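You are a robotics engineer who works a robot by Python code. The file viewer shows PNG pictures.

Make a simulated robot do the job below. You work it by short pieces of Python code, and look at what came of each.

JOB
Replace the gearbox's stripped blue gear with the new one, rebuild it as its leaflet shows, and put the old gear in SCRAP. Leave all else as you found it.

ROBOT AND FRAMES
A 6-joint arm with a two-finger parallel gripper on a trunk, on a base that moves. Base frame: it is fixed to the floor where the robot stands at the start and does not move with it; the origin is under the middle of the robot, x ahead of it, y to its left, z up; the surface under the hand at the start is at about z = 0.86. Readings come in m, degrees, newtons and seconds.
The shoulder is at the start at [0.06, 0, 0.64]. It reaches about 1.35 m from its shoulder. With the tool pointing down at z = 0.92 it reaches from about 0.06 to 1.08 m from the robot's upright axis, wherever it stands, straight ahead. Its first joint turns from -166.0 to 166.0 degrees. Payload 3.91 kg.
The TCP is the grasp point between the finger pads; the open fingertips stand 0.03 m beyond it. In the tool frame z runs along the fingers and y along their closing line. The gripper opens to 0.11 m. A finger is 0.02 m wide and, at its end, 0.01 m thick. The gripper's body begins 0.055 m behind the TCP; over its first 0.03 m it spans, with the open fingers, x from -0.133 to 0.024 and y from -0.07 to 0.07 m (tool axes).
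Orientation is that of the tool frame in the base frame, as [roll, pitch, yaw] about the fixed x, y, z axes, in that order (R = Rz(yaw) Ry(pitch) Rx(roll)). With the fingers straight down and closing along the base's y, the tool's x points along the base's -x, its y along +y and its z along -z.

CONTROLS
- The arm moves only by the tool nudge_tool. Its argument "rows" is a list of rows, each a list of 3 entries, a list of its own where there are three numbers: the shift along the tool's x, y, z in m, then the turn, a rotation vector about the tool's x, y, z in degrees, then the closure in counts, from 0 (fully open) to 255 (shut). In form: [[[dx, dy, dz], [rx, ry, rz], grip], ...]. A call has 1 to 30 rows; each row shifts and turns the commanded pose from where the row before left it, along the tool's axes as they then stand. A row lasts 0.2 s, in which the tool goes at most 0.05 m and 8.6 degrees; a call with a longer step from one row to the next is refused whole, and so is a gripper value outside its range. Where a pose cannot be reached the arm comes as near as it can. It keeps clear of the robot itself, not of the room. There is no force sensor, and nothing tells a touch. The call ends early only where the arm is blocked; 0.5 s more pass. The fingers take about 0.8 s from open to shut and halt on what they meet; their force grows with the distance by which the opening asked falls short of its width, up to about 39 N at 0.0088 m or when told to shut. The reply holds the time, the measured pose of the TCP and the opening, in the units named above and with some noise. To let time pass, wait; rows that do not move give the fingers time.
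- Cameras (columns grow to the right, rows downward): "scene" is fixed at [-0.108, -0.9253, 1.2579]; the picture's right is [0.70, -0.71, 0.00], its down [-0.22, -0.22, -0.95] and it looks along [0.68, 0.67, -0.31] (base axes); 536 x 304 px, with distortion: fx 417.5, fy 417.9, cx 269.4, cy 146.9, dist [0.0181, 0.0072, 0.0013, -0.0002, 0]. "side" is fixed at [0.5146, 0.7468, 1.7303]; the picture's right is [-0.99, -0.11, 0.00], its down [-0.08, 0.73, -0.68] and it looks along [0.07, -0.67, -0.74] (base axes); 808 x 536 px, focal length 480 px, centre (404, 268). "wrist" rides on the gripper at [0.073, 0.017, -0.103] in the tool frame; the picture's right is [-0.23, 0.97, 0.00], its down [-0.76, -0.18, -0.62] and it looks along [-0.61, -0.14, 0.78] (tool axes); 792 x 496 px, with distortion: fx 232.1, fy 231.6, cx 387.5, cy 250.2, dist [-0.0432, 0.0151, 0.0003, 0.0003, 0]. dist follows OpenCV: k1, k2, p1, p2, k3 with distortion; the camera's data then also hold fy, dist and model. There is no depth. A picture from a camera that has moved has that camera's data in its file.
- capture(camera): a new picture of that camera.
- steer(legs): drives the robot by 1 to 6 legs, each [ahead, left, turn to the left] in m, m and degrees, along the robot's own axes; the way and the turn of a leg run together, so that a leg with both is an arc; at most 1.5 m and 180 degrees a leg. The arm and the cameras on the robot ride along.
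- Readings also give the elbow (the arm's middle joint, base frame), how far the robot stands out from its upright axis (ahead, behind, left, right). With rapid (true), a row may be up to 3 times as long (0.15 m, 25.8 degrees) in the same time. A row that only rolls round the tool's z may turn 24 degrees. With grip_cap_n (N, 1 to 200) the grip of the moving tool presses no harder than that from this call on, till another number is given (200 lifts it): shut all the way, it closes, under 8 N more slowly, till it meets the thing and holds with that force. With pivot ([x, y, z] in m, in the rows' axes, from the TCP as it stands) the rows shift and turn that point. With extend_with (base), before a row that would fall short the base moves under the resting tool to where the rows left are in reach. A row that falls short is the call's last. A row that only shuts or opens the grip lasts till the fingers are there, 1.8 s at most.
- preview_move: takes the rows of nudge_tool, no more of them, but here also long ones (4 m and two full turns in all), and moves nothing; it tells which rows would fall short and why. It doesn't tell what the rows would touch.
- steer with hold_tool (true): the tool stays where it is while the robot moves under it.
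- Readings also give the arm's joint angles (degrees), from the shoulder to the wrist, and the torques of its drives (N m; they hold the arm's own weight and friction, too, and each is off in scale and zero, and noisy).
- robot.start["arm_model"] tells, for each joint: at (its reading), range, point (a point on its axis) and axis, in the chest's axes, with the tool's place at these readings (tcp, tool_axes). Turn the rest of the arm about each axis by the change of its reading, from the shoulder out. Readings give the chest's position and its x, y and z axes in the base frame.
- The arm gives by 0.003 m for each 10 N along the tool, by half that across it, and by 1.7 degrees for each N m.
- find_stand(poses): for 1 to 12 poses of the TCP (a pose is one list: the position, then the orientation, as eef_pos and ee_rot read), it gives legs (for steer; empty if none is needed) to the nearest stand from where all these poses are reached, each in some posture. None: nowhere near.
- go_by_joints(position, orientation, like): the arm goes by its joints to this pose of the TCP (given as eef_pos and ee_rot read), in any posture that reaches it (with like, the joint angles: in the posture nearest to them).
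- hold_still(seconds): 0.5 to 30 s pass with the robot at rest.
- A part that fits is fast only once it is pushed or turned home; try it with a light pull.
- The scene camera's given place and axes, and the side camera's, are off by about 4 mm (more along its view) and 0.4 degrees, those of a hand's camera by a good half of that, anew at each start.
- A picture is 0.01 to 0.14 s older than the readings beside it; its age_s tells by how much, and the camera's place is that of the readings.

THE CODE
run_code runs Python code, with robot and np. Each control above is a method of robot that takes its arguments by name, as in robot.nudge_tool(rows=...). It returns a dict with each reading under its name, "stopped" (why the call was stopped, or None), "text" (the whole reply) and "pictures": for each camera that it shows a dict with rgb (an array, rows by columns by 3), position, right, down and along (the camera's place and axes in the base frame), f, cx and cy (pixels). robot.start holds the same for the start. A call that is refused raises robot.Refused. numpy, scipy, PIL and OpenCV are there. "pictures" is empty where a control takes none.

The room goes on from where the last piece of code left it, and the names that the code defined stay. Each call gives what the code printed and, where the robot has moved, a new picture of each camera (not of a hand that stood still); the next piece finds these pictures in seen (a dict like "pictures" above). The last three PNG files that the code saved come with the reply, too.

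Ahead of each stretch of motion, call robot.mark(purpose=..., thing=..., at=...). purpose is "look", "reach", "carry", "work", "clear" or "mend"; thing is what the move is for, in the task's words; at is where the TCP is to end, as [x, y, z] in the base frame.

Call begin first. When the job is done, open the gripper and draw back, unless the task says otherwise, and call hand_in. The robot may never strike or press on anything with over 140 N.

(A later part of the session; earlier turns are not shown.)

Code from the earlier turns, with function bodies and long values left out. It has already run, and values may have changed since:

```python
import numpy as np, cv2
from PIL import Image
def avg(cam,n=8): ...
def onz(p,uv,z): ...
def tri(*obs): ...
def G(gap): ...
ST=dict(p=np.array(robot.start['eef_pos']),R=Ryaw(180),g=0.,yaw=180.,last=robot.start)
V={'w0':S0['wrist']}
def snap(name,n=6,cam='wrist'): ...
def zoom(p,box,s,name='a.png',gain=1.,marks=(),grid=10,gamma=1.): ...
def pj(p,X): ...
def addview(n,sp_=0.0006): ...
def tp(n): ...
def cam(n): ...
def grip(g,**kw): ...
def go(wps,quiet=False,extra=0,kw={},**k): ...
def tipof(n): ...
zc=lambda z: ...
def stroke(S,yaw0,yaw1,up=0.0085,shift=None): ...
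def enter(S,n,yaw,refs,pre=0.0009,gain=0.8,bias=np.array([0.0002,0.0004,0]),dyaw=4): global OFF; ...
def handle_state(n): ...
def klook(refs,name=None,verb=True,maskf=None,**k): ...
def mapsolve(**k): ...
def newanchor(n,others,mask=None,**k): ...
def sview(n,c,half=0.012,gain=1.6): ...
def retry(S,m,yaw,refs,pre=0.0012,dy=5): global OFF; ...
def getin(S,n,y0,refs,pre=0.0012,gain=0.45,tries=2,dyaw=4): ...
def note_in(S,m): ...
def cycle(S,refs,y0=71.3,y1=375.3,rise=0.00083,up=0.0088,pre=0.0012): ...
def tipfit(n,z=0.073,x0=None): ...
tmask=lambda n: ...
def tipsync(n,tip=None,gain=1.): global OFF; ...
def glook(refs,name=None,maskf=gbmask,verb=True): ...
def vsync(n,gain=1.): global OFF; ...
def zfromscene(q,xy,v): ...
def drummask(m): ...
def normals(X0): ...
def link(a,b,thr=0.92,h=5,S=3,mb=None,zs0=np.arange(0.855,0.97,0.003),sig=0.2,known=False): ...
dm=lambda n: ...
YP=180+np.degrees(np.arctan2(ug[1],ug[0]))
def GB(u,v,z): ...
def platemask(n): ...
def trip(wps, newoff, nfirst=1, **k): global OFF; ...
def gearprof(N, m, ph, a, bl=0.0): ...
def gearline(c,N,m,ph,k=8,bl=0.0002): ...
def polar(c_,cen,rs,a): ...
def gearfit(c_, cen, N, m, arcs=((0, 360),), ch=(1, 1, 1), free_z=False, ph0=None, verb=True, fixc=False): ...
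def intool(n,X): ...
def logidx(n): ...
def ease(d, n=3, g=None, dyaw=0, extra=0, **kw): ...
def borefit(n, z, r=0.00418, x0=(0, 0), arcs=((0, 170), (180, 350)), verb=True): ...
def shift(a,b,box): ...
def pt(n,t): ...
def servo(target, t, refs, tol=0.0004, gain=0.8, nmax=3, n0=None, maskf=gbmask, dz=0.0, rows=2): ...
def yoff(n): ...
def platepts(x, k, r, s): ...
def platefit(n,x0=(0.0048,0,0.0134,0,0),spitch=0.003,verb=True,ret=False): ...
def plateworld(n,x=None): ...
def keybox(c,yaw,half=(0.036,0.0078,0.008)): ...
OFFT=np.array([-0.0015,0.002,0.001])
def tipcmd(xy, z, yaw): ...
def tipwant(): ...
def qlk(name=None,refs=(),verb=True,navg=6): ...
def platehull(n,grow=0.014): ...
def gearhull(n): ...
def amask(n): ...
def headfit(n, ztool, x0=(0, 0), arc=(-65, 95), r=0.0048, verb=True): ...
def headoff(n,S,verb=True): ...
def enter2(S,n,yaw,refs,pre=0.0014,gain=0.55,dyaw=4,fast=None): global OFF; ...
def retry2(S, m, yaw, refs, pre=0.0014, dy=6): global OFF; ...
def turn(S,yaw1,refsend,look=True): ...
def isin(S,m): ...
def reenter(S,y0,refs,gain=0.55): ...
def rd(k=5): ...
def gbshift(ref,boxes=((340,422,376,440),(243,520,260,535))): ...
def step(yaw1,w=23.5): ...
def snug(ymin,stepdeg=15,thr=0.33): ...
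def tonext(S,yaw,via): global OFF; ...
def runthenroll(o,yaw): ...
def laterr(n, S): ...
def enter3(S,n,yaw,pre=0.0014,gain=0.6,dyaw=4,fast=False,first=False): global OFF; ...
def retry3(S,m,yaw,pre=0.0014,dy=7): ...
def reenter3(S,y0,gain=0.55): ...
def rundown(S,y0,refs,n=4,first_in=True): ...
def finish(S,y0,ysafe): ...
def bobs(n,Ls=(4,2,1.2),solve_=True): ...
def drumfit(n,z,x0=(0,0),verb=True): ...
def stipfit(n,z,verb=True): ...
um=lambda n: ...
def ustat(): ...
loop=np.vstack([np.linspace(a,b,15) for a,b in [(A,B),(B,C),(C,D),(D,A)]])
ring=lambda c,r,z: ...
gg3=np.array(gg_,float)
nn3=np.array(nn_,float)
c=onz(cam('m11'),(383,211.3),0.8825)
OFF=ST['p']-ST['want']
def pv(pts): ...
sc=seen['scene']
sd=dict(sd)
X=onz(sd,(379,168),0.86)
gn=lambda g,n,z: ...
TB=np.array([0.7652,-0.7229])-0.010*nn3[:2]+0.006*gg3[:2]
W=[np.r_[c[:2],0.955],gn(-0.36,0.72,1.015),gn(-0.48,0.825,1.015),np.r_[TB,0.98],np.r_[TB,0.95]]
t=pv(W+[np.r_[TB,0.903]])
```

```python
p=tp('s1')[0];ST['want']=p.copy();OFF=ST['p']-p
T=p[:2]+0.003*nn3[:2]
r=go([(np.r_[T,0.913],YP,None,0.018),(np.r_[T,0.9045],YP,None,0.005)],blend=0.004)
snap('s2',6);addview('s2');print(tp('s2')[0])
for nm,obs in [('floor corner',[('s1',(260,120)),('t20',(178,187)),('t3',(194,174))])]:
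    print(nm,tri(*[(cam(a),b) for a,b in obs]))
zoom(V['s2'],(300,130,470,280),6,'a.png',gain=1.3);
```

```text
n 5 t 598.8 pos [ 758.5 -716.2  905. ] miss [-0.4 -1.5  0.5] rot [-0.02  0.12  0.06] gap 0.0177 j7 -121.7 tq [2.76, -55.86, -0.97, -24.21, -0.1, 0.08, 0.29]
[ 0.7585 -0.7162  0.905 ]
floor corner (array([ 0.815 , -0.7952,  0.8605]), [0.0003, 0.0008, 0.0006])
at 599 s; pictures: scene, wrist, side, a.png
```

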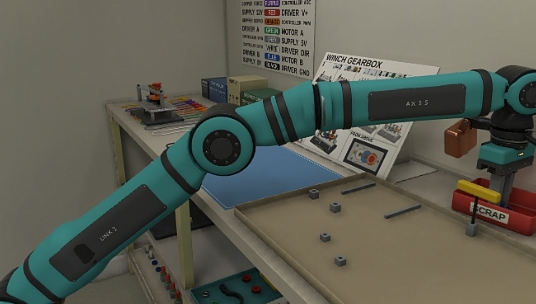

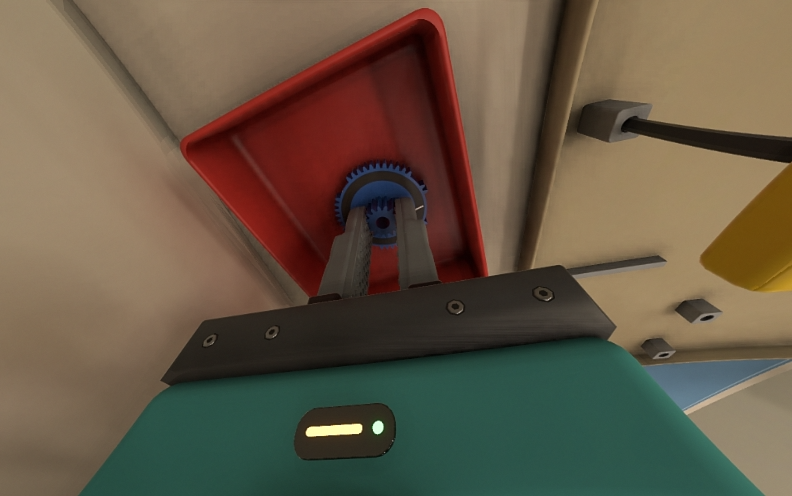

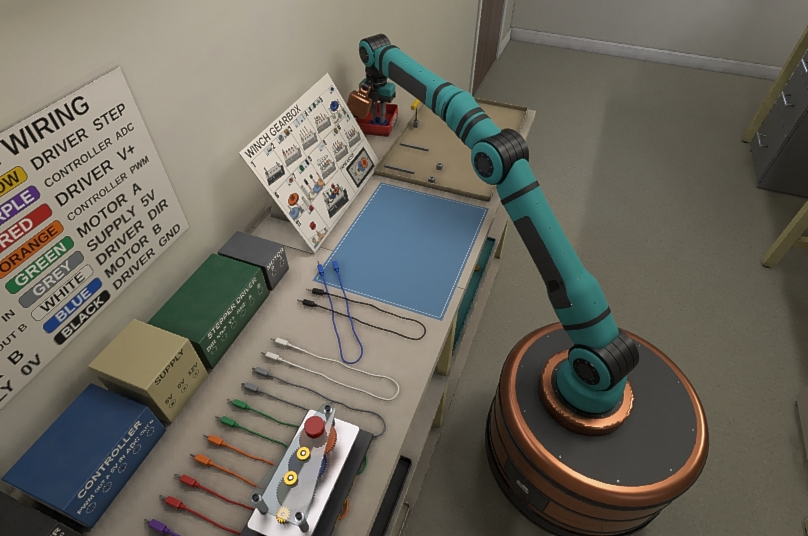

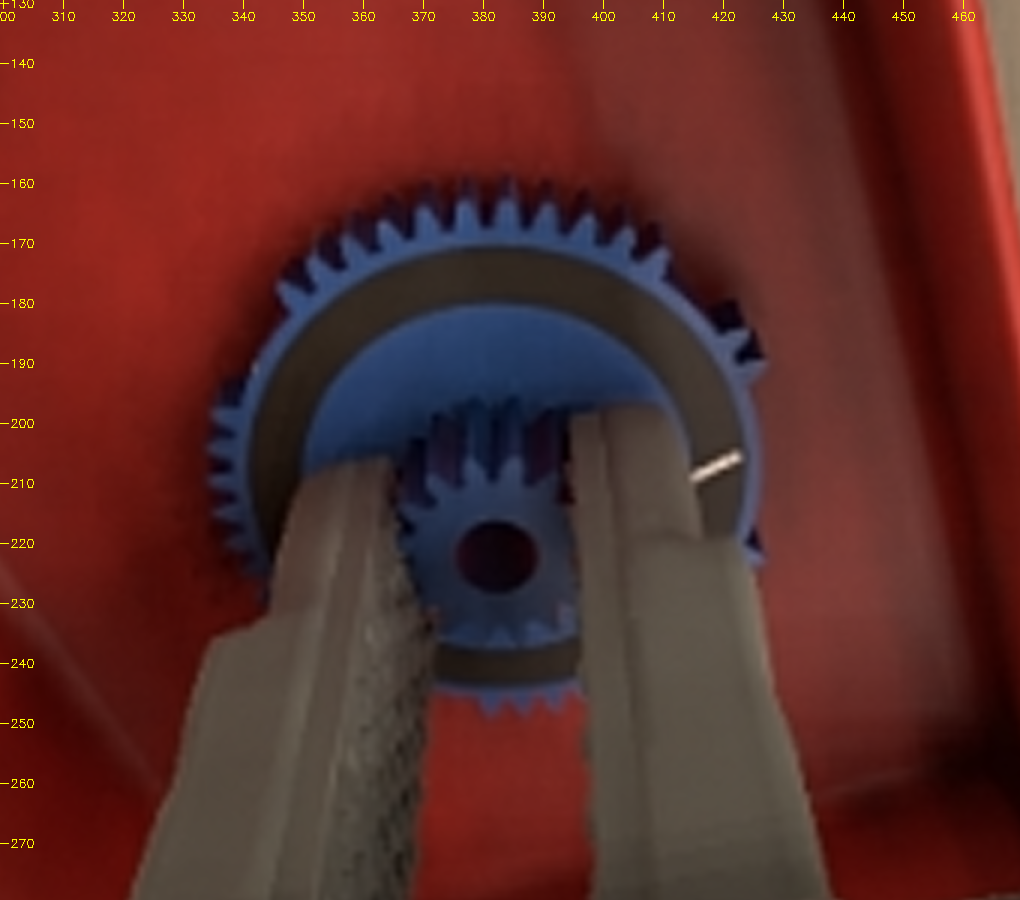

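```python
E=gn(-0.40,0.70,1.06)
robot.mark(purpose='clear',thing='old blue gear in SCRAP',at=[float(x) for x in E])
grip(G(0.034))
p=ST['want'].copy()
r=go([(np.r_[p[:2],0.945],YP,G(0.034),0.02),(np.r_[p[:2]-0.006*nn3[:2],0.99],YP,G(0.05),0.035),(gn(-0.475,0.83,1.03),YP,G(0.08),0.04),(E,YP,0)],blend=0.025,kw=dict(grip_cap_n=200))
snap('f2',6);addview('f2')
s=avg('side',8);zoom(s,(335,70,455,160),8,'a.png',gain=1.3,grid=20)
zoom(s,(230,385,390,536),6,'b.png',gain=1.1,grid=20)
s2=avg('scene',10);zoom(s2,(115,65,215,135),10,'c.png',gain=1.4,grid=20);
```

```text
grip 176.0 gap 0.0344 t 600.2 [0.7589, -0.7157, 0.9044] [1.76, -60.78, 0.08, -27.96, 0.03, -0.18, 0.29]
n 10 t 602.7 pos [ 576.8 -563.9 1058.6] miss [-1.1 -1.5 -1.4] rot [-0.33 -0.15  0.12] gap 0.1095 j7 -123.6 tq [1.47, -38.29, -0.41, -27.69, 0.1, -0.14, 0.29]
at 603 s; pictures: scene, wrist, side, a.png, b.png, c.png
```

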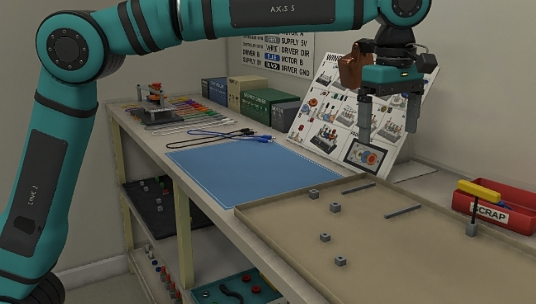

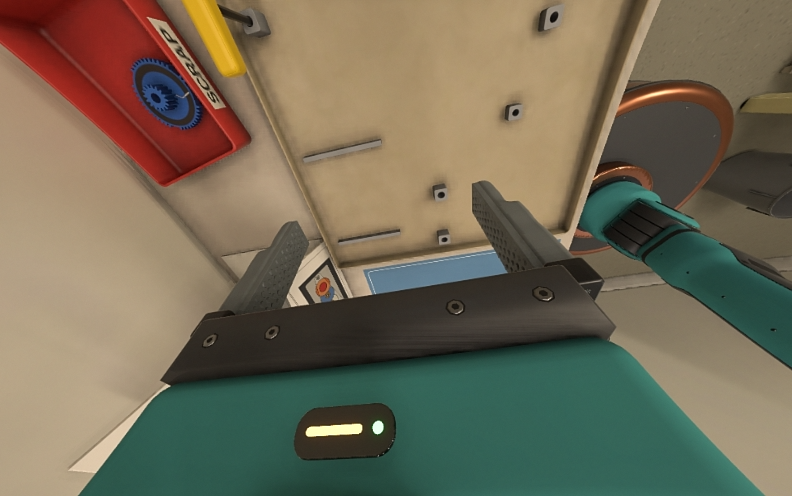

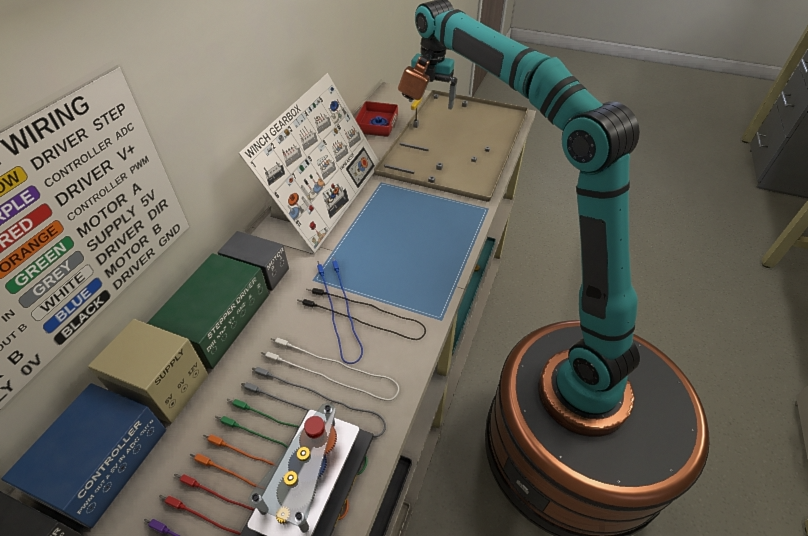

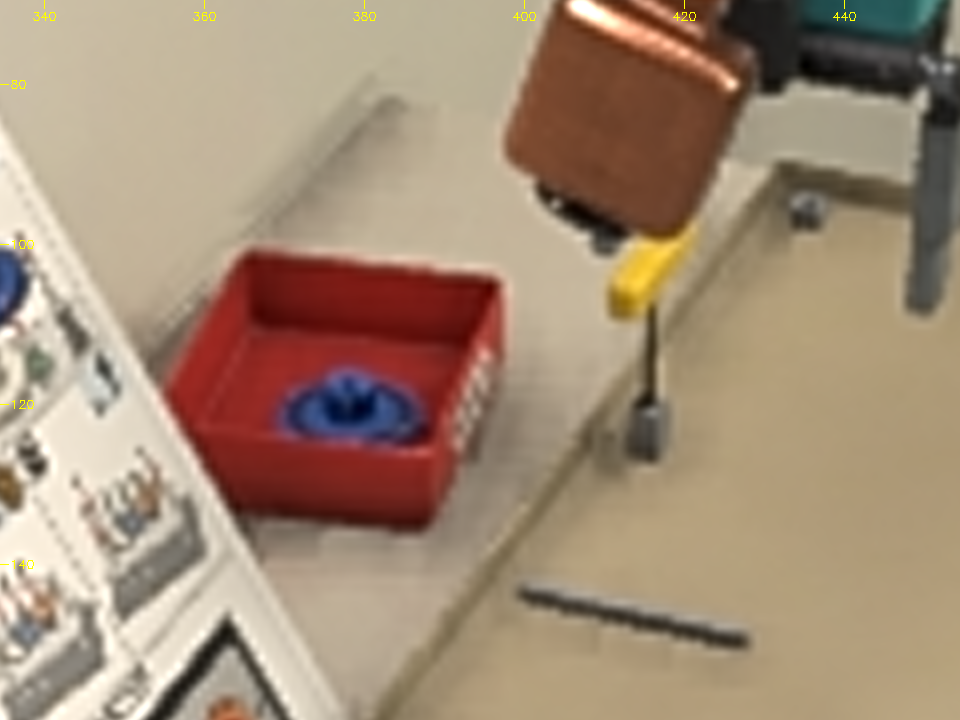

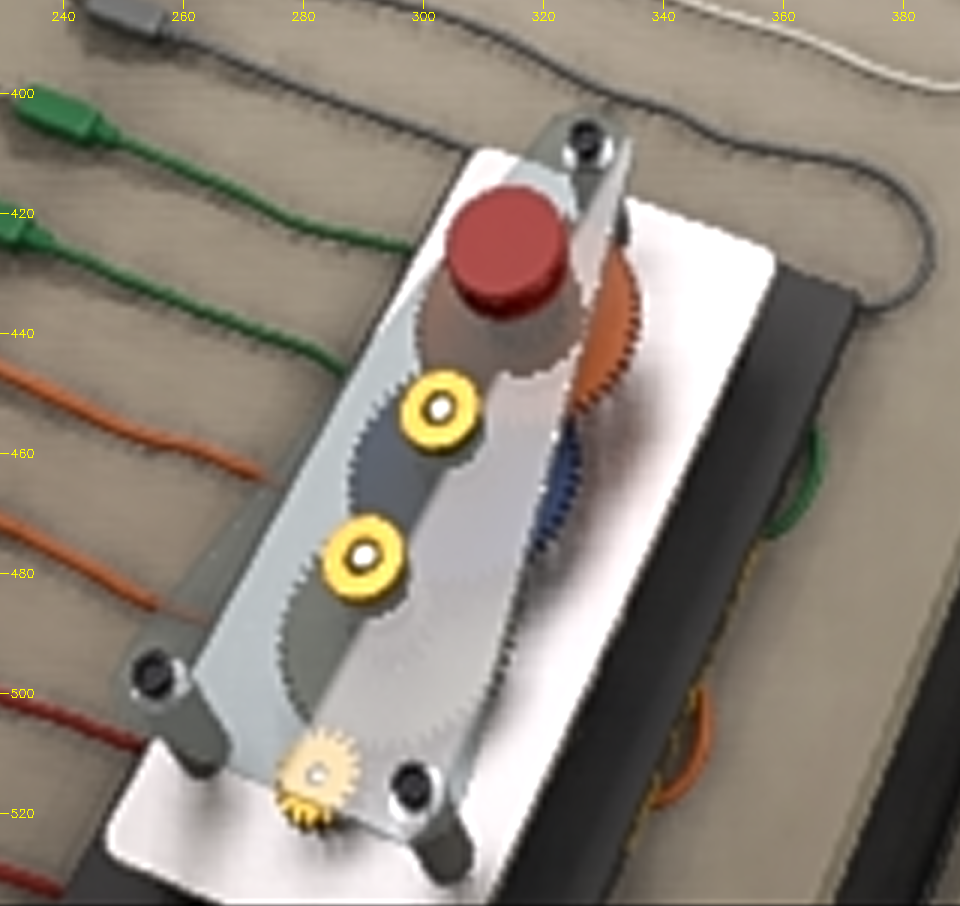

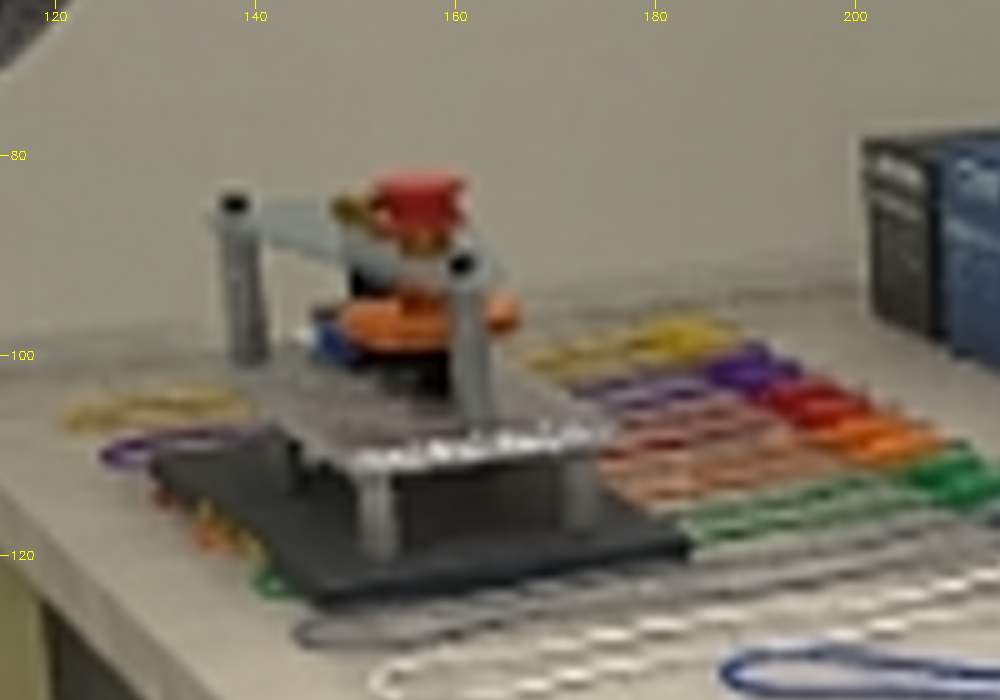

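```python
st=robot.start['pictures']
a=zoom(st['side'],(230,385,390,536),4,None,grid=0);b=zoom(s,(230,385,390,536),4,None,grid=0)
Image.fromarray(np.hstack([a,b])).save('a.png')
a=zoom(st['scene'],(125,70,195,130),9,None,grid=0,gain=1.4);b=zoom(s2,(125,70,195,130),9,None,grid=0,gain=1.4)
Image.fromarray(np.hstack([a,b])).save('b.png')
Image.fromarray(np.hstack([st['side']['rgb'][40:,:560],s['rgb'][40:,:560].astype(np.uint8)])).save('c.png')
```

```text
at 603 s; pictures: a.png, b.png, c.png
```

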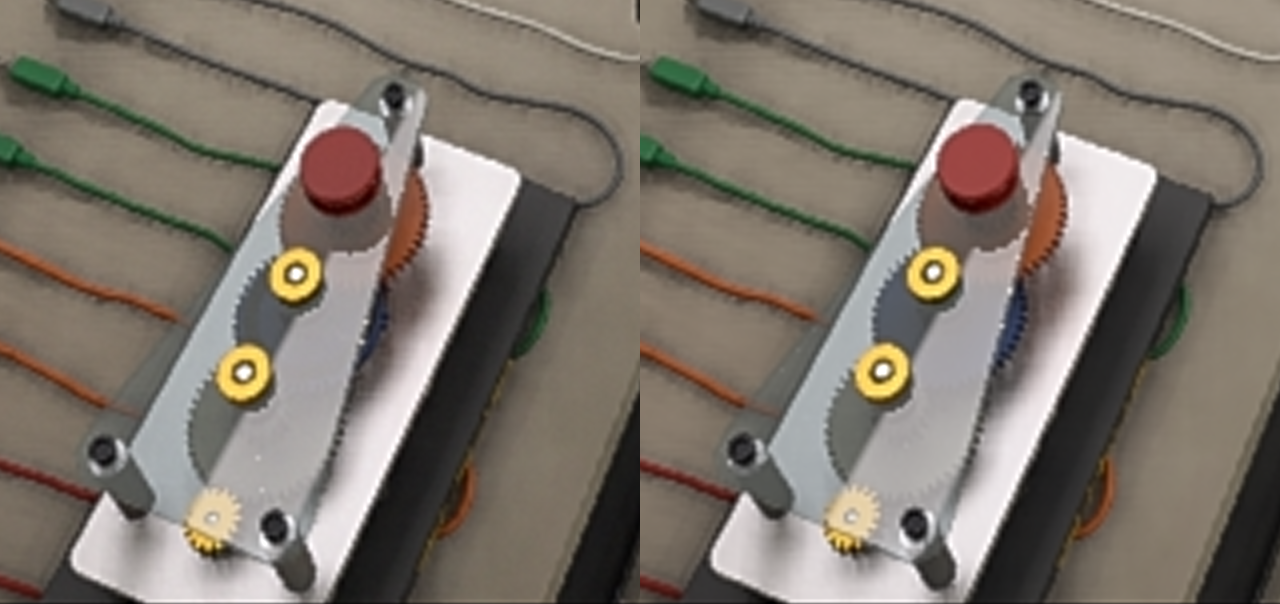

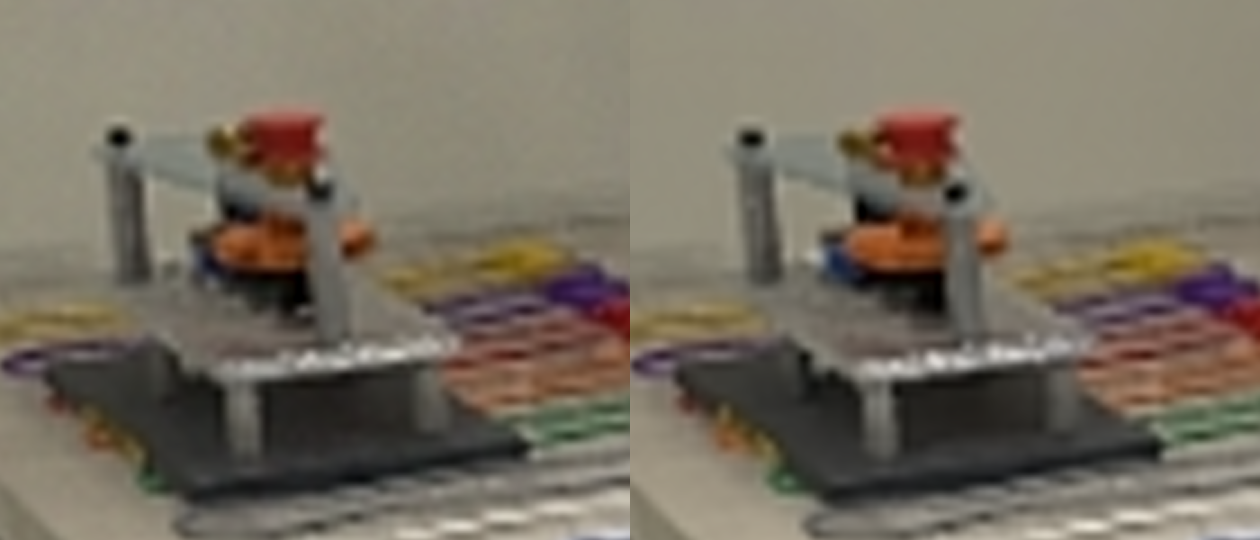

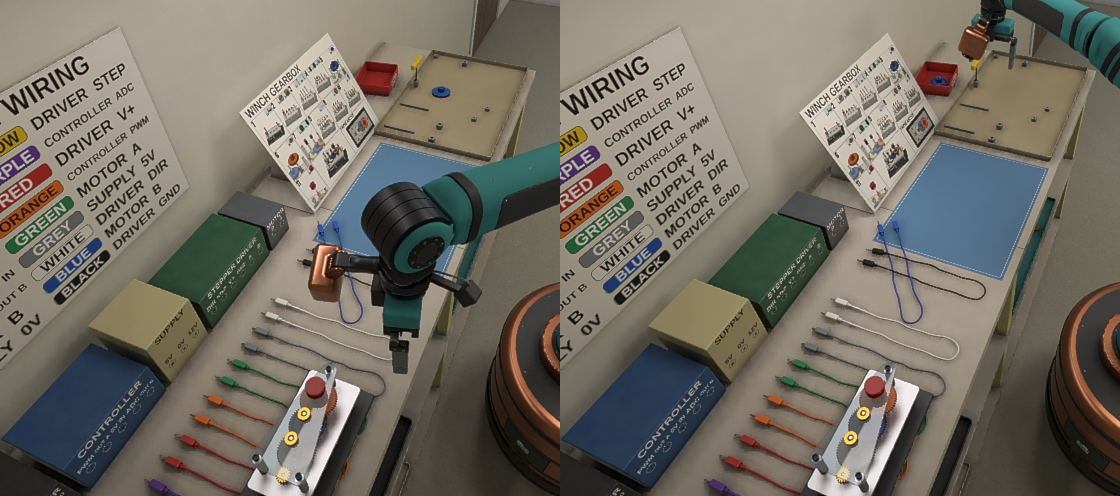

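Request:
hand_in()

```text
Handed in.
```

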